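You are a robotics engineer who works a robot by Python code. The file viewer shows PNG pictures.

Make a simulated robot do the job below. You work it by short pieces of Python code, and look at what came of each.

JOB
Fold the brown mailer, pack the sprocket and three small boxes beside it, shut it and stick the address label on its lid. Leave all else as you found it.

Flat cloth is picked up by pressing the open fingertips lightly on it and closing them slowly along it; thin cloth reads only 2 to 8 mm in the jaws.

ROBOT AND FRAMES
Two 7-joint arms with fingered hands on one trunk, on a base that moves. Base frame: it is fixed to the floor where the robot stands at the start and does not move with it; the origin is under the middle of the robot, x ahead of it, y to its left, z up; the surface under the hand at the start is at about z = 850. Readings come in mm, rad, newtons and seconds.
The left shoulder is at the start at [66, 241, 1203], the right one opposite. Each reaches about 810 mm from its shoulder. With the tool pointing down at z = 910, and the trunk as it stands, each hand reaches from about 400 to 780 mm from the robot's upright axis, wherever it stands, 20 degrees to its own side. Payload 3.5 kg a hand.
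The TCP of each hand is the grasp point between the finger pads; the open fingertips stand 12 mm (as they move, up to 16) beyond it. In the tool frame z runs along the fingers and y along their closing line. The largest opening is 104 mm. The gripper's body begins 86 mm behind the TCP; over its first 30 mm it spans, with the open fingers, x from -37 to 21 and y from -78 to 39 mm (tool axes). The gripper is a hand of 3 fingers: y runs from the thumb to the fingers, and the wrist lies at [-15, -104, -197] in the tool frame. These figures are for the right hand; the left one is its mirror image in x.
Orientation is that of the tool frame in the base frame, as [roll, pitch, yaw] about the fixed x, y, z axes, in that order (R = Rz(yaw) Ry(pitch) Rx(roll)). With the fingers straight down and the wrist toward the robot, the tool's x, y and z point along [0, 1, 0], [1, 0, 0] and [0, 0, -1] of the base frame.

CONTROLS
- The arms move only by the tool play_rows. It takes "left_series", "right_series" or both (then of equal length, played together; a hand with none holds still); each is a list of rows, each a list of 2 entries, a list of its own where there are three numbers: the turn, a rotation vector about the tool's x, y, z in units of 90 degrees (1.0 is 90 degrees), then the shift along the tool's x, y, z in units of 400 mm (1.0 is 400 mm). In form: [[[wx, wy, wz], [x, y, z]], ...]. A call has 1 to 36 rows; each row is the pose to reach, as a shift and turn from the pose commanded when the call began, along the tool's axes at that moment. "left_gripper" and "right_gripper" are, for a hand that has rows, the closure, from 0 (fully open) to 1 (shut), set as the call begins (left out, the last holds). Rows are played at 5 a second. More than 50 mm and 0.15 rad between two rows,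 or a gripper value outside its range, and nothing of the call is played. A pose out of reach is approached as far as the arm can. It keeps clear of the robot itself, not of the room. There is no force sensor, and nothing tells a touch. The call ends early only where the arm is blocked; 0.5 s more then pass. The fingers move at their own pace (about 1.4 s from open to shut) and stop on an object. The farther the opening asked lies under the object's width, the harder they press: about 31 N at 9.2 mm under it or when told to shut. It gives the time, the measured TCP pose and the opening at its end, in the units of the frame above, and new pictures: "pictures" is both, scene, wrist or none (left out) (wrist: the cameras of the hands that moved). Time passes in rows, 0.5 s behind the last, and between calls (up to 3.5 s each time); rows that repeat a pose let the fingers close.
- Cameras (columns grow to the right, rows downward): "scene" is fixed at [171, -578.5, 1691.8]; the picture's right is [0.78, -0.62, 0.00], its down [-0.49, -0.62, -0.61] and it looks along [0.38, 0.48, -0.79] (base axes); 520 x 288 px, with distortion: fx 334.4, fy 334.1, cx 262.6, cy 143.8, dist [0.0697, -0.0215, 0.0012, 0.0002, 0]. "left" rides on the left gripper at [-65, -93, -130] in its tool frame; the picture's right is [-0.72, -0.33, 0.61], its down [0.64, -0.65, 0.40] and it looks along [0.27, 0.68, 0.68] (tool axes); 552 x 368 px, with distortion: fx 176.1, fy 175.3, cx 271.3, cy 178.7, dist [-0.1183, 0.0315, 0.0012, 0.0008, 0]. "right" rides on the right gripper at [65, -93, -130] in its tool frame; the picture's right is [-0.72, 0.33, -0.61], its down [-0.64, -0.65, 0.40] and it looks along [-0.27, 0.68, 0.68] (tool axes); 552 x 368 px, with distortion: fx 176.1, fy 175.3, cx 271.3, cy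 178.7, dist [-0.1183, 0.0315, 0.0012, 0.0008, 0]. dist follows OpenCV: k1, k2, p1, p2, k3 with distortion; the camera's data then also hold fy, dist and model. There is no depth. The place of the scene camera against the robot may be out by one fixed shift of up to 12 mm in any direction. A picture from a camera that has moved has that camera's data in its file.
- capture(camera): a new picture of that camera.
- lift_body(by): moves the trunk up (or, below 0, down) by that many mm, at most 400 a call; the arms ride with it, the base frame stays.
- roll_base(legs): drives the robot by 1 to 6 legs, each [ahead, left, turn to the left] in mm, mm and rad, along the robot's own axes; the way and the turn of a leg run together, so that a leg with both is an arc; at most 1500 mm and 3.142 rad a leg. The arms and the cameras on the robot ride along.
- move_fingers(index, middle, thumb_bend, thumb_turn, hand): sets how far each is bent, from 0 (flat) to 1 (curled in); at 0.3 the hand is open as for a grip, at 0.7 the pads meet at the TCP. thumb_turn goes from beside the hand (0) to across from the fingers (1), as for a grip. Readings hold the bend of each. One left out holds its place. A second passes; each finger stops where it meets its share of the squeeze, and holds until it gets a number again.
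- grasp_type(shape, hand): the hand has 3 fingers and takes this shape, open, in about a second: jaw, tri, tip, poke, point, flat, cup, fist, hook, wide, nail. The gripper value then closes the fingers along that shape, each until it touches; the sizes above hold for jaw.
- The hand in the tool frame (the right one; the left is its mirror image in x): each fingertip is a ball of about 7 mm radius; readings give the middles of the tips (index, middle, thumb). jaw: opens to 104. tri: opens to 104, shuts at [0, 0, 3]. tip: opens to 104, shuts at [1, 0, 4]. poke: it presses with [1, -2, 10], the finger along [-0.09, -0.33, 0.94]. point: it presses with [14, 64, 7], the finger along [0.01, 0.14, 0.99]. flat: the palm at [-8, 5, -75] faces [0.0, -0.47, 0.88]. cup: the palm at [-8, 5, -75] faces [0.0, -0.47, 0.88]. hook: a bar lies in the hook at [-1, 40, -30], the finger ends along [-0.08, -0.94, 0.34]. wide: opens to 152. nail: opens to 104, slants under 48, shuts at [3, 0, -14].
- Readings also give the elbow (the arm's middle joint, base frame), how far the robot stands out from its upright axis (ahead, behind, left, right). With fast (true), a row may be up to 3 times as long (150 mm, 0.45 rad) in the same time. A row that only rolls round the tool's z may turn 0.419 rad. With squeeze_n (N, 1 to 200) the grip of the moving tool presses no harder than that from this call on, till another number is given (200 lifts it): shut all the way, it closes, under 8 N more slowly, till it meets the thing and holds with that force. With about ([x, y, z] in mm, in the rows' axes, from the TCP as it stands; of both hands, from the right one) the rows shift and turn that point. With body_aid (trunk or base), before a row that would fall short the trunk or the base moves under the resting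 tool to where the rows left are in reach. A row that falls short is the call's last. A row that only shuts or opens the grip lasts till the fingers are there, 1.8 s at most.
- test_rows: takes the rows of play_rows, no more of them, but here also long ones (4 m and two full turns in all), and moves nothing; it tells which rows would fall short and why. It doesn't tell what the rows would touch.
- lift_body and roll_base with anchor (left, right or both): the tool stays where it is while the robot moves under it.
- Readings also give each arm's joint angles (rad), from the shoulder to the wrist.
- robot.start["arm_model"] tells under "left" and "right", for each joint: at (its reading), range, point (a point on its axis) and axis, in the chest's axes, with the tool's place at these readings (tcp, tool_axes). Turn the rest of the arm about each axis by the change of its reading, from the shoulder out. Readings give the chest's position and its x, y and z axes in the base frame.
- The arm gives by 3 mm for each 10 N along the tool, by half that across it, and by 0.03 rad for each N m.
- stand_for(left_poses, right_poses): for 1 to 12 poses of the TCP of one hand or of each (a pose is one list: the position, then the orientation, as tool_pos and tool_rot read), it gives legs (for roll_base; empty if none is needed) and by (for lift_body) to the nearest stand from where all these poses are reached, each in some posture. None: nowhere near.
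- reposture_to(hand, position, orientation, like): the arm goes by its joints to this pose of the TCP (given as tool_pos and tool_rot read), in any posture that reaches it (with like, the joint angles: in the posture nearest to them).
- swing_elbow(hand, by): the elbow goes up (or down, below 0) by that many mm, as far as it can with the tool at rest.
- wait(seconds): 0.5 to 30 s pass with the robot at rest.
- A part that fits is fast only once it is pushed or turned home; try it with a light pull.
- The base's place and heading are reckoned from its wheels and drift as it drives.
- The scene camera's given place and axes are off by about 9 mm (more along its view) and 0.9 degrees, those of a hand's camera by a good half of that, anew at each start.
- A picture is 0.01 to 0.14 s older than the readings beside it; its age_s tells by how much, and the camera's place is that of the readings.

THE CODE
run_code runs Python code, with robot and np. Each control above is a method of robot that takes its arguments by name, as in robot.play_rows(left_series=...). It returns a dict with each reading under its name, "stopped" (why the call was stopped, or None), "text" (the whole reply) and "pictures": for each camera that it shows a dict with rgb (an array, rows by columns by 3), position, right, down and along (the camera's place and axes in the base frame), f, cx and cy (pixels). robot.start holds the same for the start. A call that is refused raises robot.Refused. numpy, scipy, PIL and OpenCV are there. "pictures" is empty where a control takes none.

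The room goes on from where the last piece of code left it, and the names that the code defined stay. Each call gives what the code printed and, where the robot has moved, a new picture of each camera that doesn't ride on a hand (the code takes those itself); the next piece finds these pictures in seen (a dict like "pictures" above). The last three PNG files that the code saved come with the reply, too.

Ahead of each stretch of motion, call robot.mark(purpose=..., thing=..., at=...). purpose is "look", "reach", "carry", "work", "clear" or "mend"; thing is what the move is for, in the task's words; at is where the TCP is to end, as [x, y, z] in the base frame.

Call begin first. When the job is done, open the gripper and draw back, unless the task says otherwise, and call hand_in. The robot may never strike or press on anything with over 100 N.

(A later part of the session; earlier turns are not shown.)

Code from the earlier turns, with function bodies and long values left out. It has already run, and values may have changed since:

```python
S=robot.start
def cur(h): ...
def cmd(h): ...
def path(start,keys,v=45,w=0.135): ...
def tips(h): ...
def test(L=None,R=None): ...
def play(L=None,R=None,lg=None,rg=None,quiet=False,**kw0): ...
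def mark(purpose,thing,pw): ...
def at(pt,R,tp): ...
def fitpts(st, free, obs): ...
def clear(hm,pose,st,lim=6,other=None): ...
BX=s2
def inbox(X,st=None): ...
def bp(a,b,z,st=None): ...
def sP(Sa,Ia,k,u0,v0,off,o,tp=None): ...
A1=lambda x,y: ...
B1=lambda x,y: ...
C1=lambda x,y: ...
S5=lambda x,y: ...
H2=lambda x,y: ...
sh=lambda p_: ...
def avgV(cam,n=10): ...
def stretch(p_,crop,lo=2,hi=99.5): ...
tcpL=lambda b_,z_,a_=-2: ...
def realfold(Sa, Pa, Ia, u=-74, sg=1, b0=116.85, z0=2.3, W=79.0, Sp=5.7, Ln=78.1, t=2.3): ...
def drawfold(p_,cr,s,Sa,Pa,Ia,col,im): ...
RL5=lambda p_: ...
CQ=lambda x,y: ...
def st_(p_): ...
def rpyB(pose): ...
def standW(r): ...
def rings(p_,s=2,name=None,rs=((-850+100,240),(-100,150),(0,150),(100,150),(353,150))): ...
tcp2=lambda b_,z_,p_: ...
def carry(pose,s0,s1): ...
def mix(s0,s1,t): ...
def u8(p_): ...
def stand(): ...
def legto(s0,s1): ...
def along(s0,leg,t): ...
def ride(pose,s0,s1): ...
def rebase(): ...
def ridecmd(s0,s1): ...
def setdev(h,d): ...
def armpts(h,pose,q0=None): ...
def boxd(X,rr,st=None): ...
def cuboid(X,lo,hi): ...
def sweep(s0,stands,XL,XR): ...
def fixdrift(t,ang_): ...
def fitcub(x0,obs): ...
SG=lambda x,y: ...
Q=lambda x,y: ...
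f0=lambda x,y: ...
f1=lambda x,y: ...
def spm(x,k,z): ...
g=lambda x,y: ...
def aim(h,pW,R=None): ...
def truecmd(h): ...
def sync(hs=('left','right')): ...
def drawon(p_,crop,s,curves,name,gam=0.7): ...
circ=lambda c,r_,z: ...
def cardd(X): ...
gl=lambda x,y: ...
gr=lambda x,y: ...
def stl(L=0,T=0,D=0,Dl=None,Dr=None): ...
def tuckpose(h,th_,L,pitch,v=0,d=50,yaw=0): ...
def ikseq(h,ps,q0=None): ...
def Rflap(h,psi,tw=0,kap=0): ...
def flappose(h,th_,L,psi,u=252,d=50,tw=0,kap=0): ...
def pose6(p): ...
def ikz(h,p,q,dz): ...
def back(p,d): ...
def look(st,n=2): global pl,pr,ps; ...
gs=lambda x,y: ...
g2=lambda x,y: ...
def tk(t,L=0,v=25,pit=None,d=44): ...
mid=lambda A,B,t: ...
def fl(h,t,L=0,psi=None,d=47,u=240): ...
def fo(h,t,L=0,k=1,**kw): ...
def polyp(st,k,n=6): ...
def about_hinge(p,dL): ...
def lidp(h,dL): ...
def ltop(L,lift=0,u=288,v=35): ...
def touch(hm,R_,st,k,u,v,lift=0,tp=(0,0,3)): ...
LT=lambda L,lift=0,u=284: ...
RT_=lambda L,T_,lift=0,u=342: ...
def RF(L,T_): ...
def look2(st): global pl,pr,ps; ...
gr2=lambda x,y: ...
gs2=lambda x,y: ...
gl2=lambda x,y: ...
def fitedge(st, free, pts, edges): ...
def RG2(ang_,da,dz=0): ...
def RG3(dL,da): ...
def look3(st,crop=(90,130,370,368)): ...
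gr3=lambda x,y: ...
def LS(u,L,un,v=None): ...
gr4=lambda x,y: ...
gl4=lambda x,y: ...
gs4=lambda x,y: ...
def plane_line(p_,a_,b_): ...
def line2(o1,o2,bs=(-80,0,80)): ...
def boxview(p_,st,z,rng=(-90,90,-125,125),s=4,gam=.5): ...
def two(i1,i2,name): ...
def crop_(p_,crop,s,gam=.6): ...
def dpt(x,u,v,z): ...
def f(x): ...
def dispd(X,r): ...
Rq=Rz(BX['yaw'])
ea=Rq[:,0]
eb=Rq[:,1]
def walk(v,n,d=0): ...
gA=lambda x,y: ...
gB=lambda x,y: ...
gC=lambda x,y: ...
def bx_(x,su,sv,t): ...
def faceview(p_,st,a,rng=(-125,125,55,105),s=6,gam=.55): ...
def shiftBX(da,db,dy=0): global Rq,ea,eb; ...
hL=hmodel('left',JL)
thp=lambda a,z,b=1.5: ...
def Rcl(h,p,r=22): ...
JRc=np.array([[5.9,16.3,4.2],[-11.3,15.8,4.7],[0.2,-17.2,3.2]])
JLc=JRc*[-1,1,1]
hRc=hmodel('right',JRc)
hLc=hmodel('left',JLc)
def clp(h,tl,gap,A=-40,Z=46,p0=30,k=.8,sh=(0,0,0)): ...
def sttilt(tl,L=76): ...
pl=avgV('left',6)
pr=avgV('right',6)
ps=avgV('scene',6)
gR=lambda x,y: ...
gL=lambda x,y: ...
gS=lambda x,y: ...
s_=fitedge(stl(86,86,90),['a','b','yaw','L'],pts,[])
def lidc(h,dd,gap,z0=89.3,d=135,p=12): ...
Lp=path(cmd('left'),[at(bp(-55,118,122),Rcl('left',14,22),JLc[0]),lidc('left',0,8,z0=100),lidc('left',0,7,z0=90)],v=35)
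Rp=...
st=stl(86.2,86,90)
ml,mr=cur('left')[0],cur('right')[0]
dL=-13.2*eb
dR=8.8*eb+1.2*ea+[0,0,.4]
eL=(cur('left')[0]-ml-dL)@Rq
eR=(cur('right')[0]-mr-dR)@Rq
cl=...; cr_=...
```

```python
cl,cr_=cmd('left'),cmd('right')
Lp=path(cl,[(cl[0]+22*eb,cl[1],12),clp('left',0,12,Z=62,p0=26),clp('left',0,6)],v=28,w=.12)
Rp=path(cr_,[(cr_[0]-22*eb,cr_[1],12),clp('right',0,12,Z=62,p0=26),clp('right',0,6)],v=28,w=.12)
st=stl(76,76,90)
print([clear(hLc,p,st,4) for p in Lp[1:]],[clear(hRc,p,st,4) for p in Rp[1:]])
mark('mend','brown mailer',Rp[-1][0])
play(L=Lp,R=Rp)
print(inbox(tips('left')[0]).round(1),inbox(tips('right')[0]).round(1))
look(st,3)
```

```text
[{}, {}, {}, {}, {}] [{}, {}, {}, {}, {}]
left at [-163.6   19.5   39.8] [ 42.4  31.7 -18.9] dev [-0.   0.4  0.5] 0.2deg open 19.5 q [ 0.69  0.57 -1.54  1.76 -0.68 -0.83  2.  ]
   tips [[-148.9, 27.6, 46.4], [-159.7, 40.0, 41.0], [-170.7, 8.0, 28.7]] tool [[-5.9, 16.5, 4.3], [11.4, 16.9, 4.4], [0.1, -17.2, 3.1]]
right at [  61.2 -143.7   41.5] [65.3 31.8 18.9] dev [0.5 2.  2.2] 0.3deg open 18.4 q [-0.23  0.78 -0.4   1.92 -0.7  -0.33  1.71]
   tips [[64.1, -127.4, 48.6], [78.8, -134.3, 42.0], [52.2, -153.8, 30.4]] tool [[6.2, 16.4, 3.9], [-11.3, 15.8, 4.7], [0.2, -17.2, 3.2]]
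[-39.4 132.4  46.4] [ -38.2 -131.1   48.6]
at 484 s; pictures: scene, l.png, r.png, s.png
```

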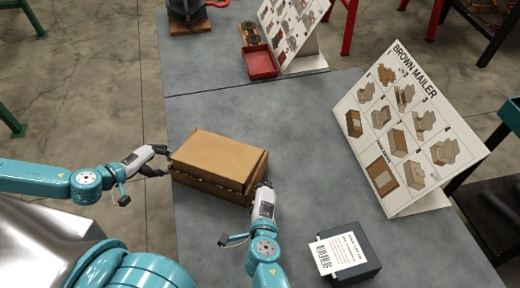

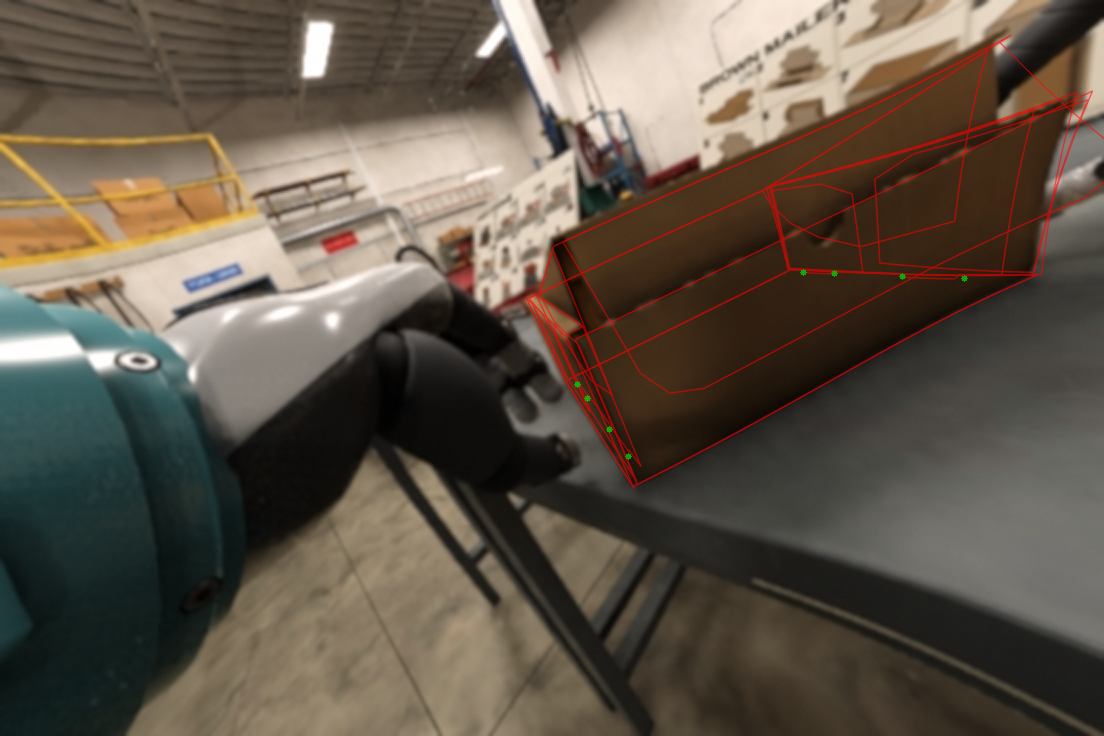

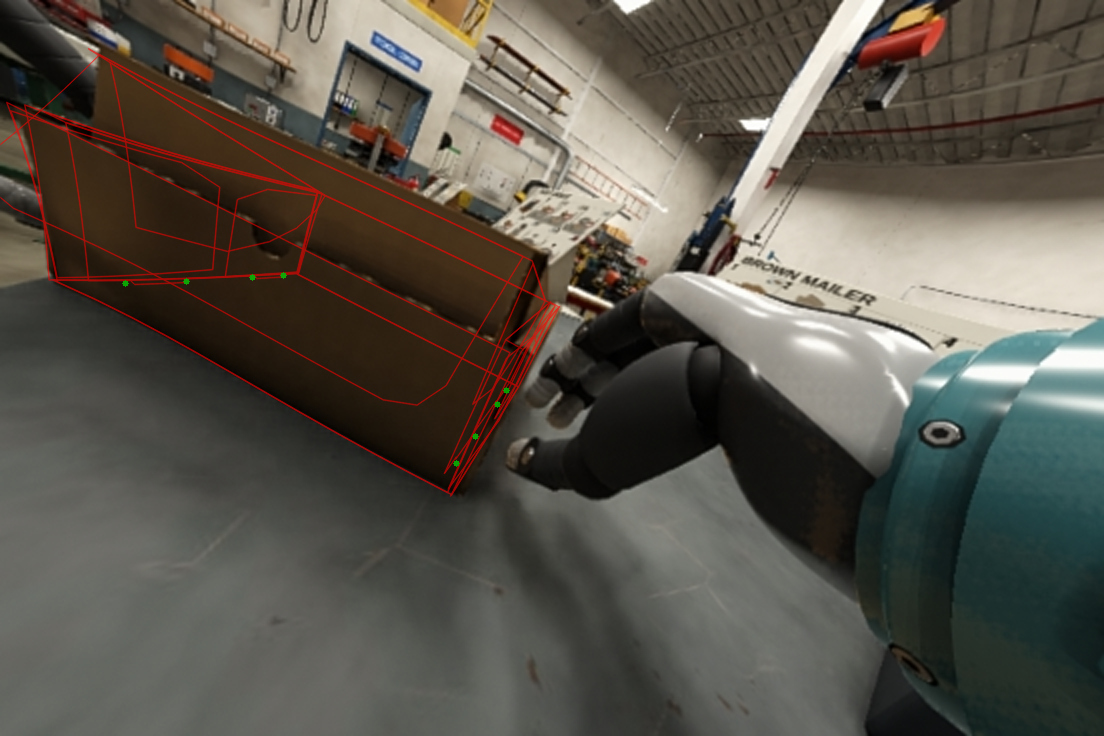

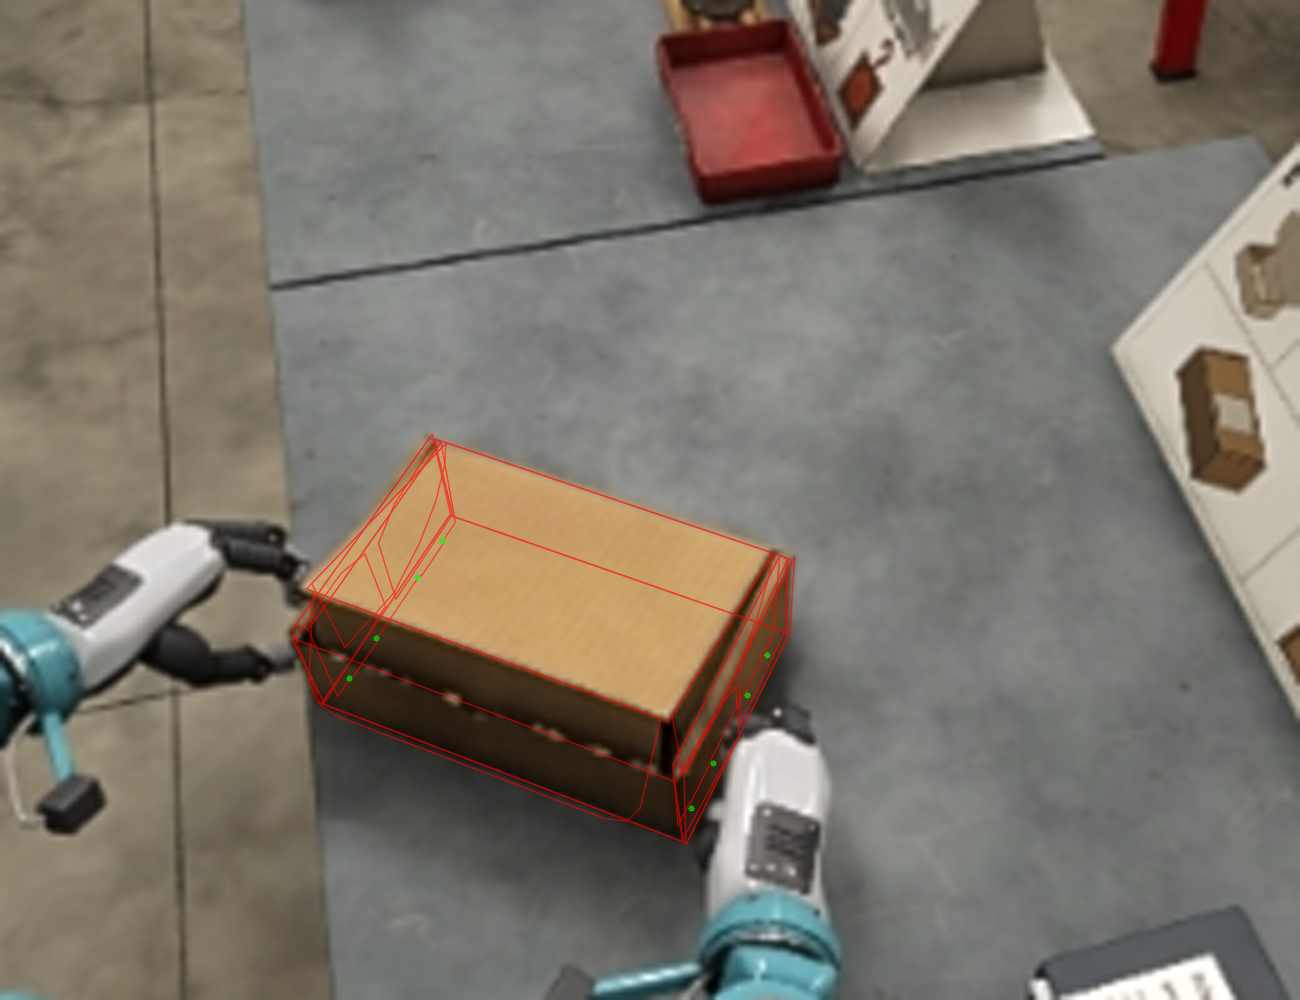

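```python
cl,cr_=cmd('left'),cmd('right'); ml,mr=cur('left')[0],cur('right')[0]
gL_,gR_=-3.3,-2.2
mark('mend','brown mailer',clp('right',52,gR_)[0])
L0_,R0_=clp('left',0,gL_),clp('right',0,gR_)
play(L=[clp('left',0,0),L0_],R=[clp('right',0,1),R0_],quiet=True)
eL=(cur('left')[0]-ml-(L0_[0]-cl[0]))@Rq; eR=(cur('right')[0]-mr-(R0_[0]-cr_[0]))@Rq
print('short by',eL.round(1),eR.round(1),inbox(tips('left')[0]).round(1),inbox(tips('right')[0]).round(1))
if eL[1]-eR[1]>3:
    ts_=(3,9,16,23,30,36,42,47,52)
    play(L=[clp('left',t,gL_) for t in ts_],R=[clp('right',t,gR_) for t in ts_])
    look(sttilt(52),3)
else: look(stl(76,76,90),3)
```

```text
short by [-0.6  2.3  0.6] [ 0.5 -2.8 -0.8] [-40.  125.7  47. ] [ -37.6 -125.8   47.8]
left at [-107.2   78.6  125.6] [ 58.3 -12.4 -21.5] dev [ 1.1 -0.1 -0.3] 0.1deg open 19.2 q [ 1.32  0.38 -1.58  1.43  1.06 -0.89  1.22]
   tips [[-92.0, 88.2, 121.0], [-105.6, 95.9, 114.0], [-116.7, 63.9, 126.2]] tool [[-5.7, 17.3, 3.5], [11.4, 16.9, 4.4], [0.1, -17.2, 3.1]]
right at [100.5 -76.8 124.8] [ 49.1 -12.5  21.5] dev [-1.4 -1.1 -1.1] 0.1deg open 17.1 q [ 0.84  0.97 -0.98  1.74  1.05 -0.99  0.94]
   tips [[104.1, -59.8, 120.2], [115.7, -70.9, 113.2], [89.1, -90.1, 125.4]] tool [[6.2, 16.4, 3.9], [-11.3, 15.8, 4.7], [0.2, -17.2, 3.2]]
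at 487 s; pictures: scene, l.png, r.png, s.png
```

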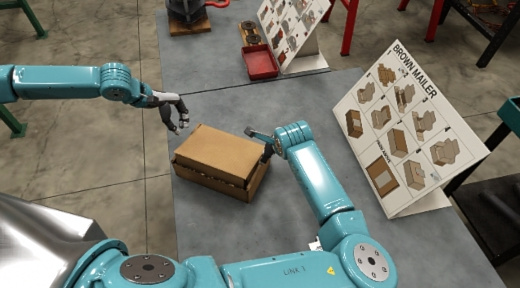

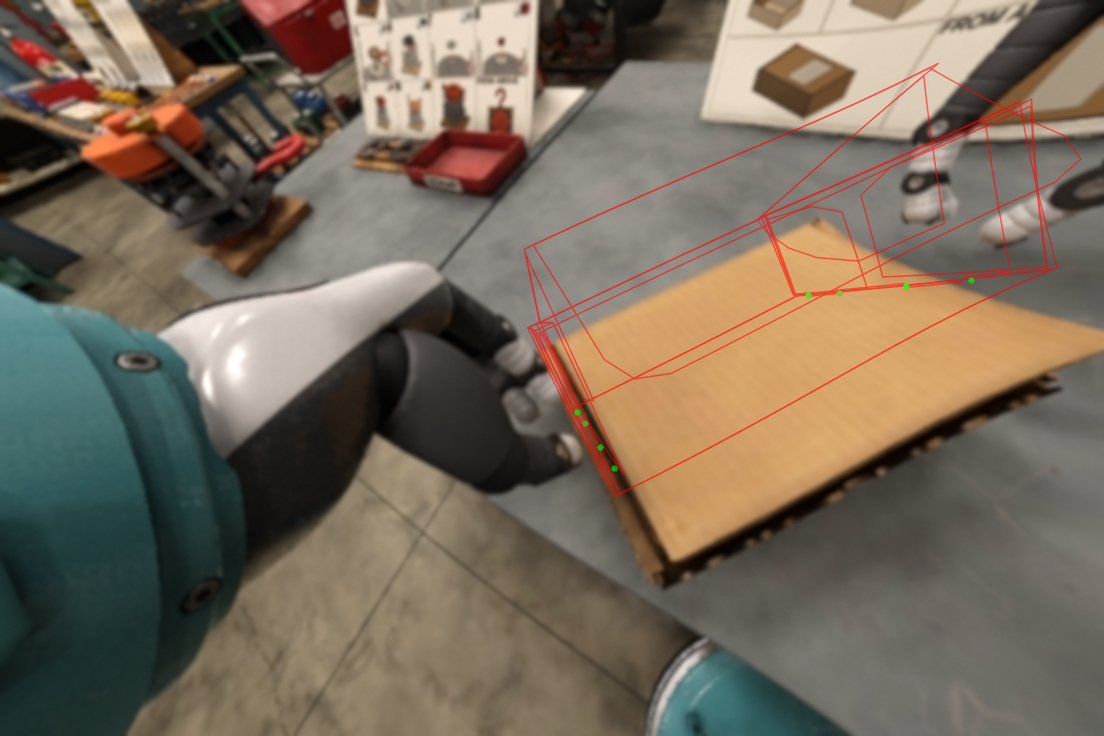

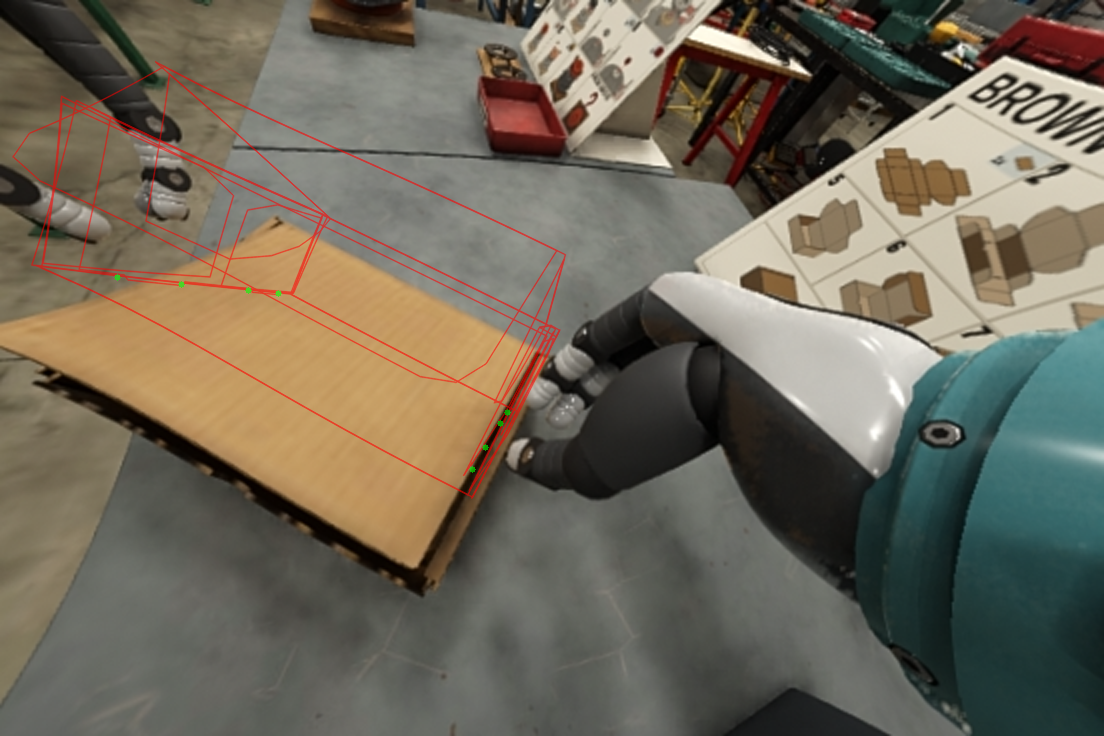

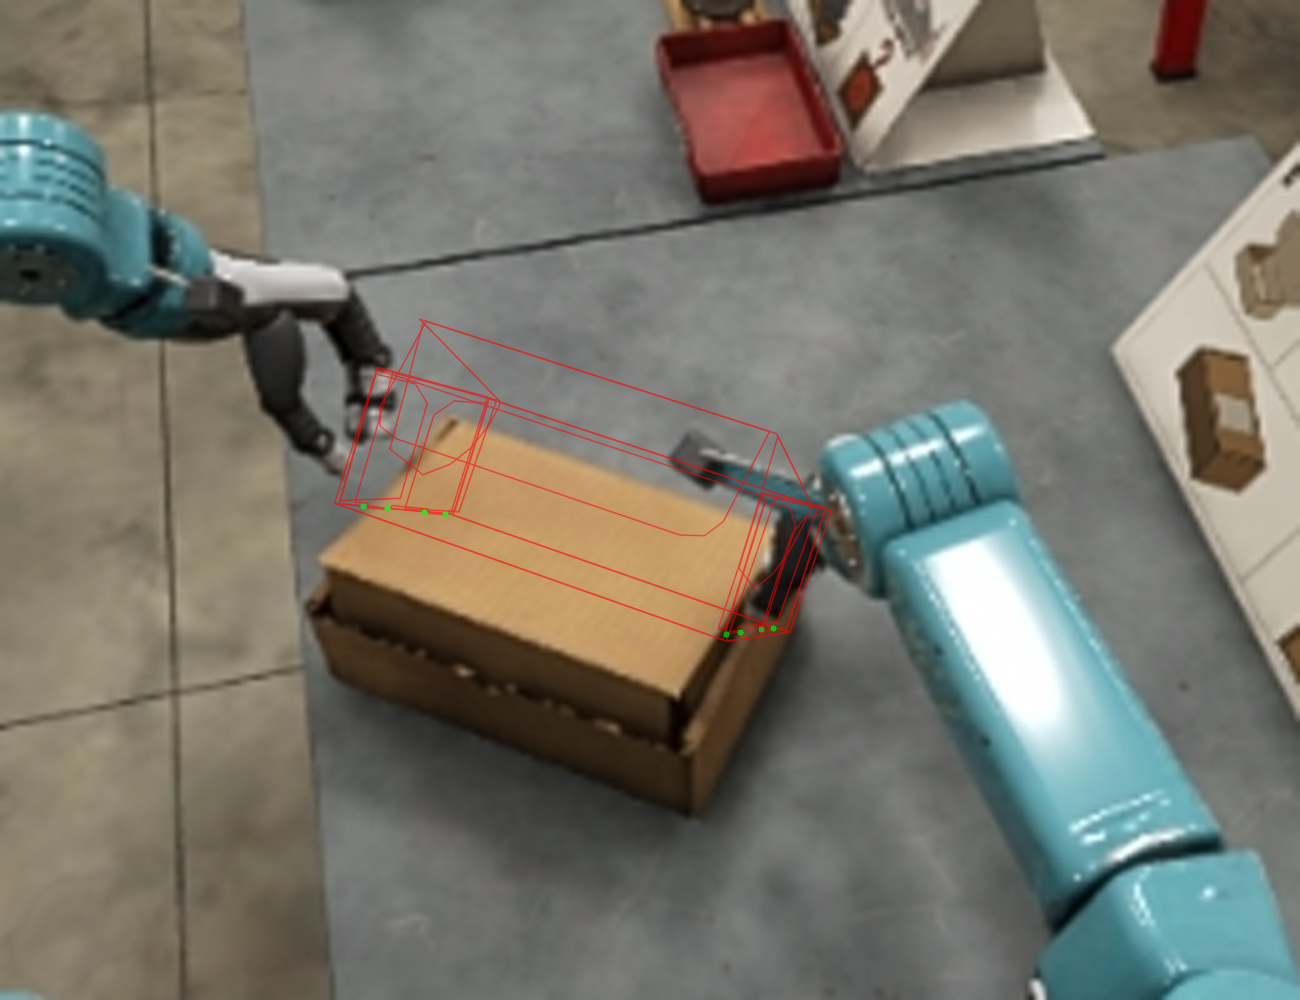

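```python
s_=fitpts(stl(76,76,90),['a','b','yaw','L'],[(ps,'Sl',77.5,197,gs(449,417)),(ps,'Sl',-77.5,197,gs(306,605)),(ps,'base',-76.5,-118,gs(696,815)),(ps,'L',303,-108,gs(682,695)),(ps,'L',303,108,gs(321,561)),(pr,'Sl',77.5,197,g2(276,217)),(pr,'L',303,-108,g2(417,567)),(pl,'Sr',77.5,-197,g2(820,218)),(pl,'L',303,108,g2(670,560))])
print(inbox(bp(0,0,0,s_)).round(1))
BX.update({k:s_[k] for k in ('a','b','yaw')}); shiftBX(0,0); LL=s_['L']
look(stl(LL,LL,90),3)
for h,hm_ in (('left',hLc),('right',hRc)):
    for tl in (0,25,52): print(h,tl,clear(hm_,clp(h,tl,0,p0=-5,k=0),sttilt(tl),7))
    ikseq(h,[clp(h,tl,0,p0=-5,k=0) for tl in (0,13,26,39,52)])
```

```text
{'a': -7.3, 'b': -4.8, 'yaw': 53.1, 'L': 76.1} res [ 0.3 -0.9  1.1 -0.4  0.7  0.6  0.2  0.5  0.5  0.5 -0.6 -1.3 -2.2 -1.2  0.6 -1.1  1.8 -0.4]
[18.3 -0.9  0. ]
left 0 {'idx-EFl': 3, 'idxTip-EFl': 3, 'idx-Sl': 1, 'idxTip-Sl': 0, 'thb-Sl': 6, 'thbTip-Sl': 5}
left 25 {'idx-EFl': 3, 'idxTip-EFl': 2, 'idx-Sl': 1, 'idxTip-Sl': 0, 'thb-Sl': 6, 'thbTip-Sl': 5, 'idx-Pl': 6}
left 52 {'idx-EFl': 3, 'idxTip-EFl': 2, 'idx-Sl': 1, 'idxTip-Sl': 0, 'thb-Sl': 6, 'thbTip-Sl': 5, 'idx-Pl': 6}
   left [-56. 133.  49.] e 0.000 [ 1.14  0.49 -1.68  1.65  0.57 -0.8   1.56] wd [437] elbow [-279.  449.  326.]
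   left [-43. 133.  74.] e 0.000 [ 1.2   0.49 -1.67  1.66  0.65 -0.82  1.52] wd [436] elbow [-270.  450.  342.]
   left [-24. 133.  96.] e 0.000 [ 1.26  0.47 -1.66  1.62  0.74 -0.82  1.47] wd [443] elbow [-261.  446.  356.]
   left [ -1. 133. 113.] e 0.000 [ 1.31  0.44 -1.66  1.54  0.85 -0.8   1.39] wd [457] elbow [-252.  438.  369.]
   left [ 25. 133. 124.] e 0.000 [ 1.35  0.39 -1.65  1.42  0.95 -0.77  1.29] wd [478] elbow [-243.  425.  378.]
right 0 {'idx-EFr': 1, 'idxTip-EFr': 0, 'idx-Sr': 0, 'idxTip-Sr': -1, 'thb-Sr': 5, 'thbTip-Sr': 4, 'idx-Pr': 7}
right 25 {'idx-EFr': 1, 'idxTip-EFr': 0, 'idx-Sr': 0, 'idxTip-Sr': -1, 'thb-Sr': 5, 'thbTip-Sr': 5, 'idx-Pr': 5}
right 52 {'idx-EFr': 1, 'idxTip-EFr': 0, 'thbTip-EFr': 7, 'idx-Sr': 0, 'idxTip-Sr': -1, 'thb-Sr': 6, 'thbTip-Sr': 5, 'idx-Pr': 5}
   right [ -56. -133.   49.] e 0.000 [ 0.53  1.07 -1.    1.91  0.63 -0.73  1.23] wd [383] elbow [-331. -413.  319.]
   right [ -43. -133.   74.] e 0.000 [ 0.6   1.08 -1.    1.92  0.71 -0.78  1.19] wd [380] elbow [-323. -414.  328.]
   right [ -24. -133.   96.] e 0.000 [ 0.67  1.07 -0.99  1.9   0.8  -0.82  1.13] wd [385] elbow [-312. -411.  334.]
   right [  -1. -133.  113.] e 0.000 [ 0.75  1.04 -0.99  1.84  0.88 -0.86  1.06] wd [399] elbow [-298. -404.  336.]
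   right [  25. -133.  124.] e 0.000 [ 0.82  0.99 -0.98  1.74  0.95 -0.88  0.98] wd [418] elbow [-283. -393.  336.]
at 487 s; pictures: l.png, r.png, s.png
```

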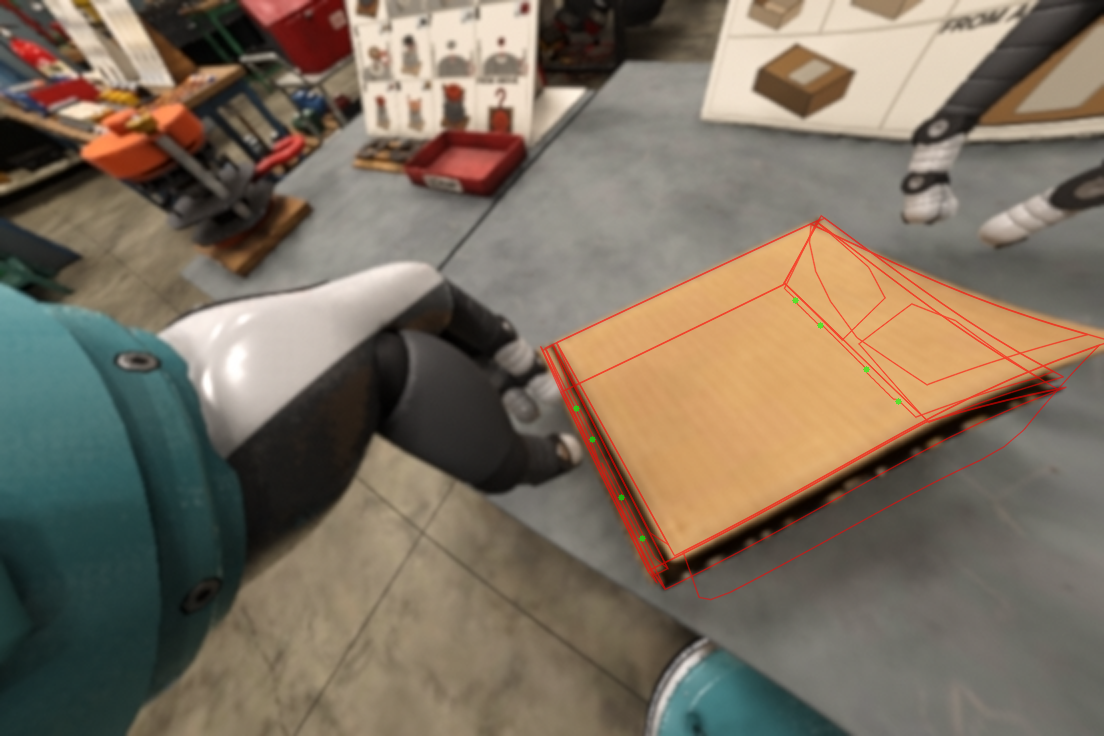

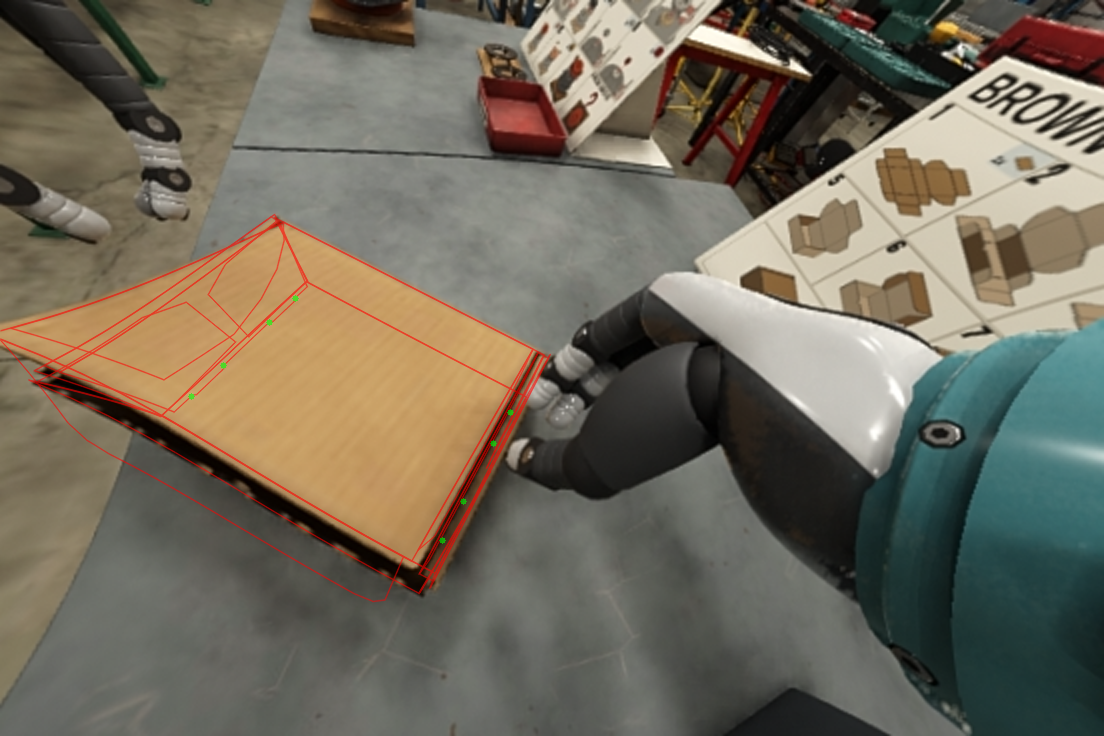

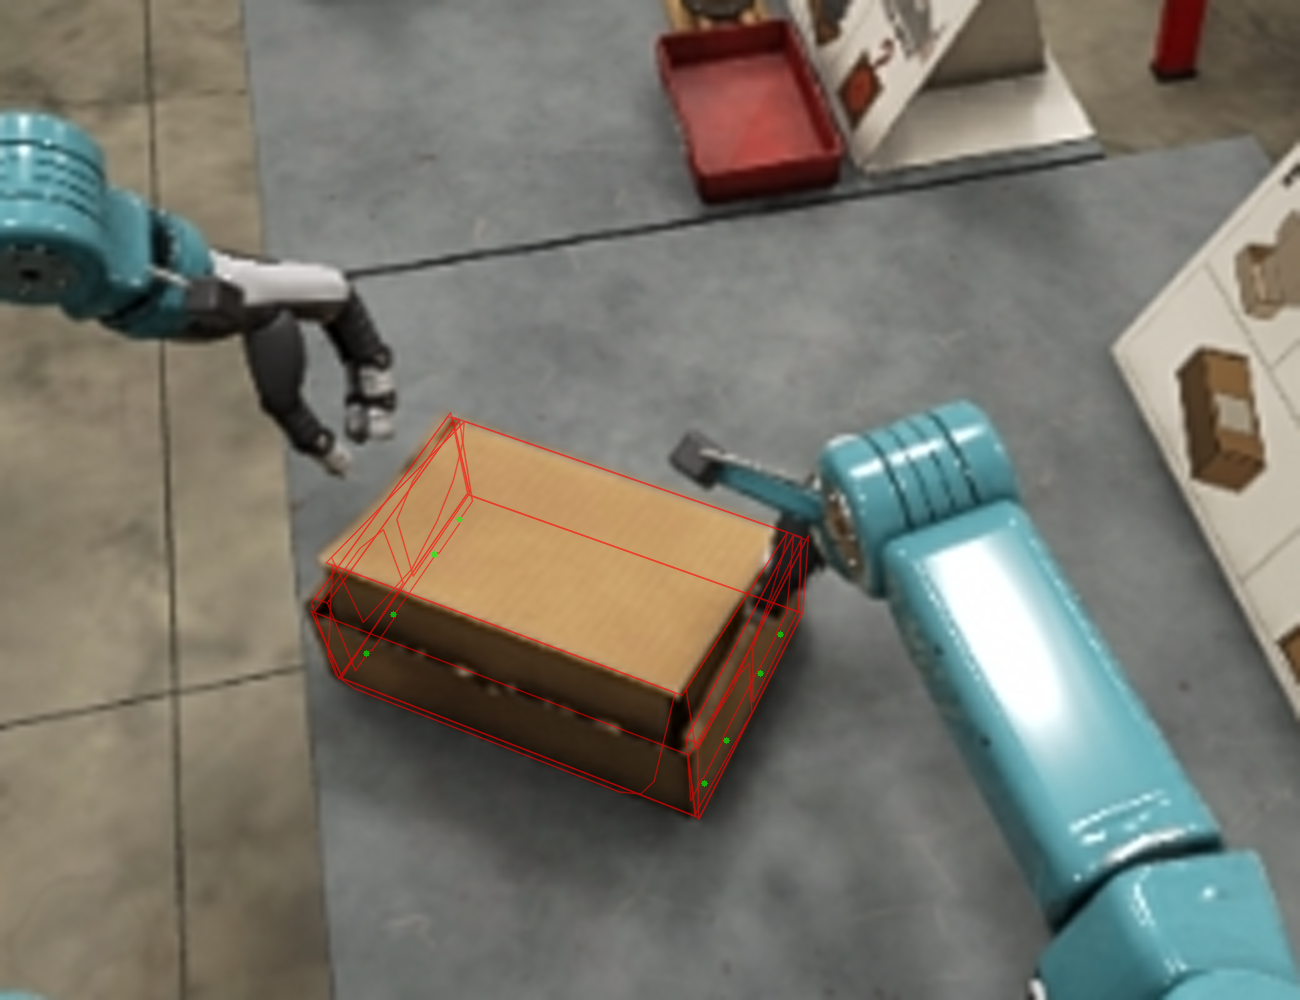

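```python
C2=lambda h,t,gp,**k:clp(h,t,gp,A=-42,Z=42,p0=-5,k=0,**k)
cl,cr_=cmd('left'),cmd('right')
Lp=path(cl,[C2('left',36,14),C2('left',12,11),C2('left',0,6)],v=32); Rp=path(cr_,[C2('right',36,14),C2('right',12,11),C2('right',0,6)],v=32)
st=stl(76,76,90); print([clear(hLc,p,st,4) for p in Lp],[clear(hRc,p,st,4) for p in Rp])
mark('mend','brown mailer',Rp[-1][0])
play(L=Lp,R=Rp,quiet=True); print(inbox(tips('left')[0]).round(1),inbox(tips('right')[0]).round(1))
gL_=gR_=-6.0
mark('mend','brown mailer',C2('right',52,gR_)[0])
play(L=[C2('left',0,0),C2('left',0,-3.5),C2('left',0,gL_)],R=[C2('right',0,0),C2('right',0,-3.5),C2('right',0,gR_)],quiet=True)
def hold(): 
    a_,b_=inbox(tips('left')[0]),inbox(tips('right')[0]); print(a_.round(1),b_.round(1),'span',round(a_[1]-b_[1],1),S['left_fingertips'][0],S['right_fingertips'][0]); return a_[1]-b_[1]
if hold()>247:
    ts_=(1.5,4,7.5,11,15,19,22); play(L=[C2('left',t,gL_) for t in ts_],R=[C2('right',t,gR_) for t in ts_],quiet=True); hold()
    look(sttilt(22),2)
else: look(st,2)
```

```text
[{}, {}, {}, {}] [{}, {}, {}, {}]
[-41.  132.   41.3] [ -41.6 -132.1   44.4]
[-42.2 123.6  40.1] [ -41.7 -125.5   42.6] span 249.1 [-5.3, 14.5, 4.5] [5.3, 14.6, 3.6]
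[-18.2 126.3  81.8] [ -15.9 -125.3   82.6] span 251.6 [-6.4, 14.9, 4.4] [5.9, 16.2, 3.6]
at 491 s; pictures: scene, l.png, r.png, s.png
```

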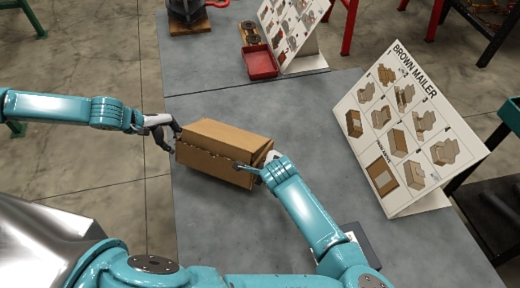

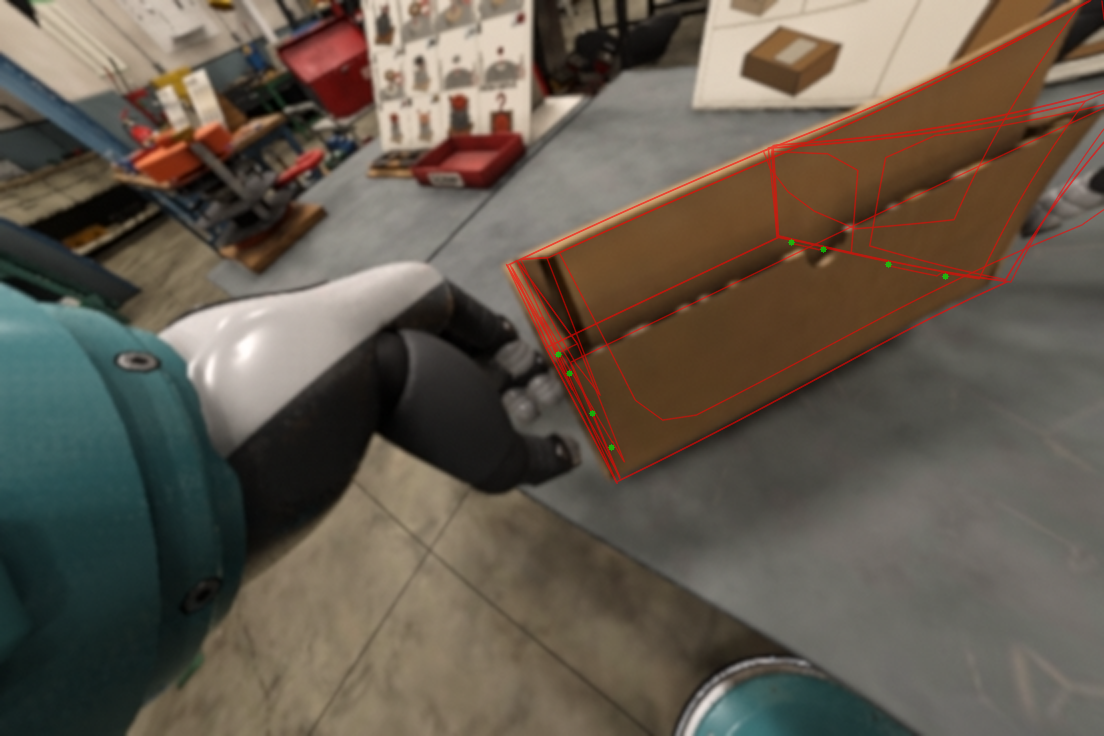

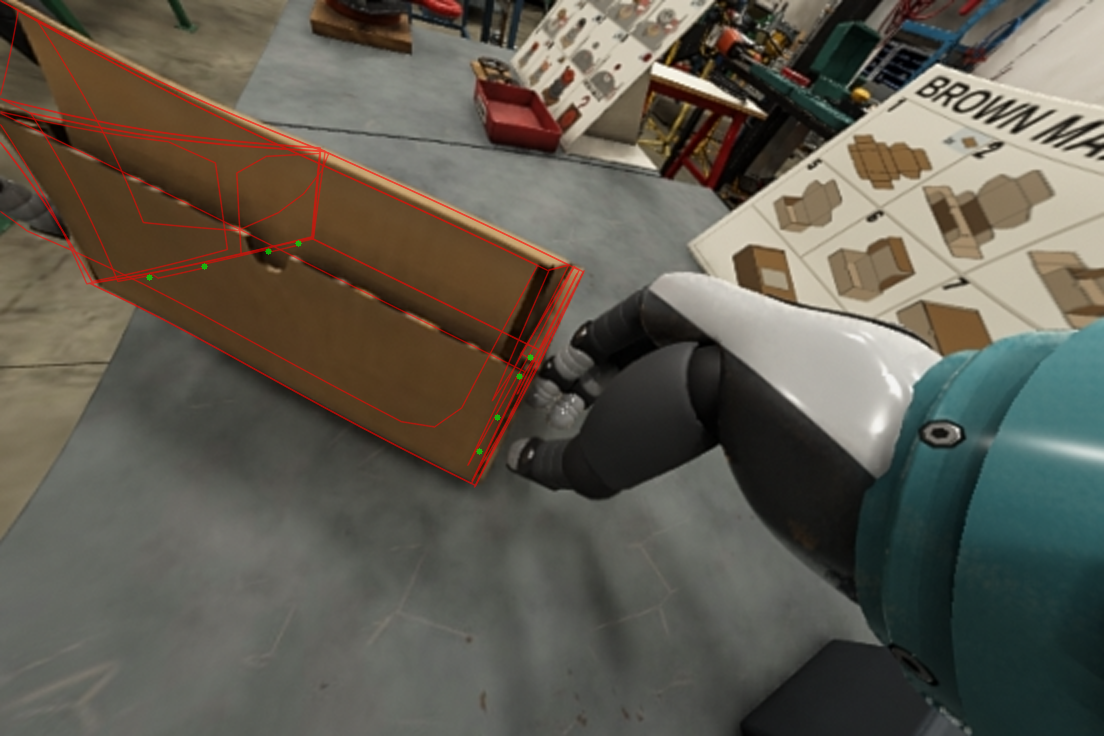

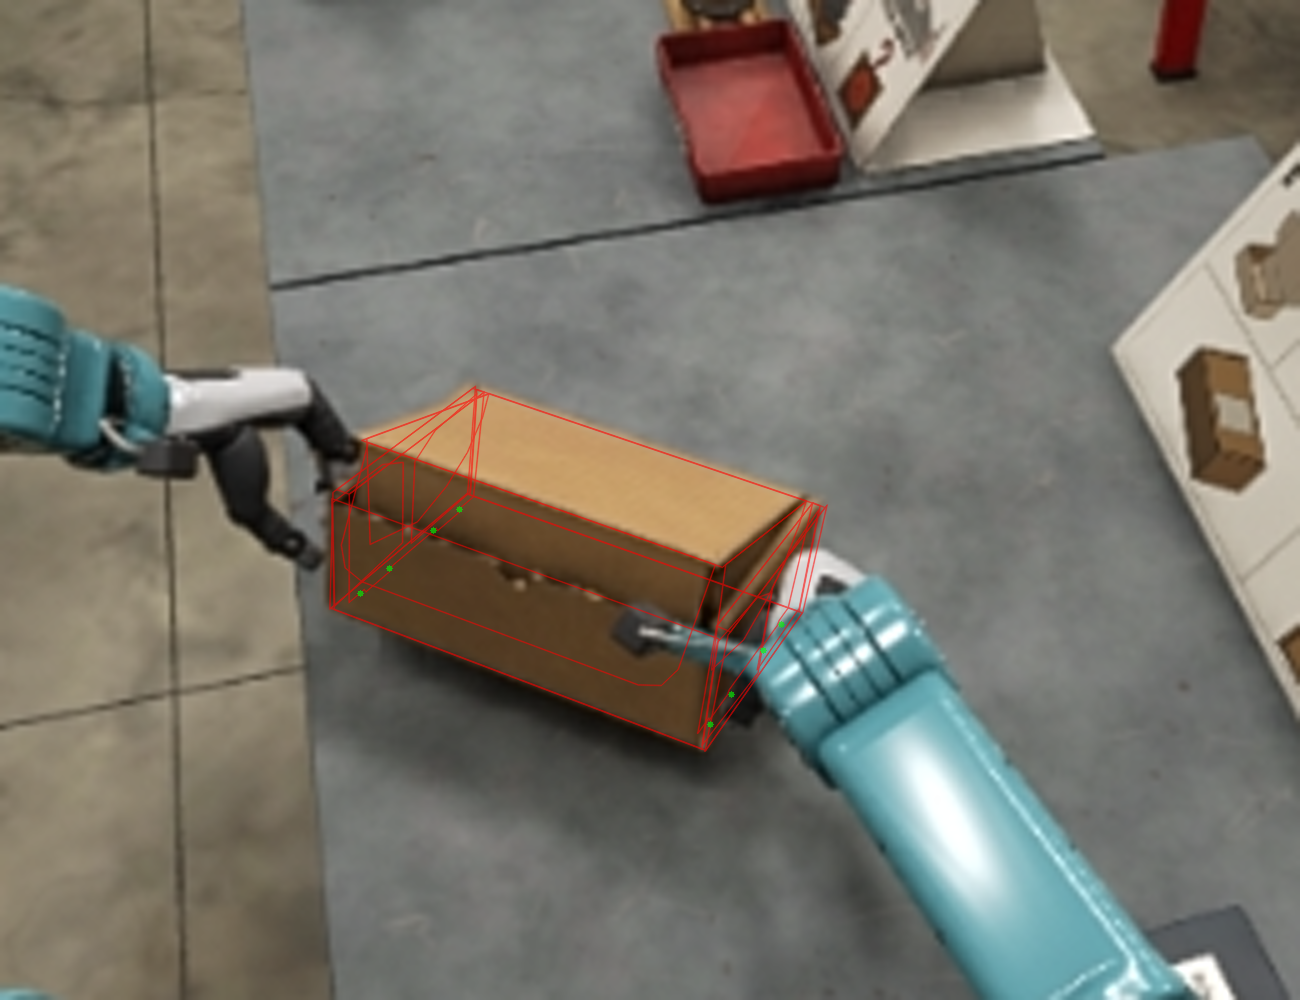

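```python
ts_=(24,27,31,35,39,43,47,50,52); play(L=[C2('left',t,gL_) for t in ts_],R=[C2('right',t,gR_) for t in ts_],quiet=True); hold()
look(sttilt(52),2)
```

```text
[ 36.5 126.1 118.2] [  36.1 -125.7  121.3] span 251.8 [-6.3, 15.3, 4.7] [6.1, 15.8, 2.4]
at 494 s; pictures: scene, l.png, r.png, s.png
```

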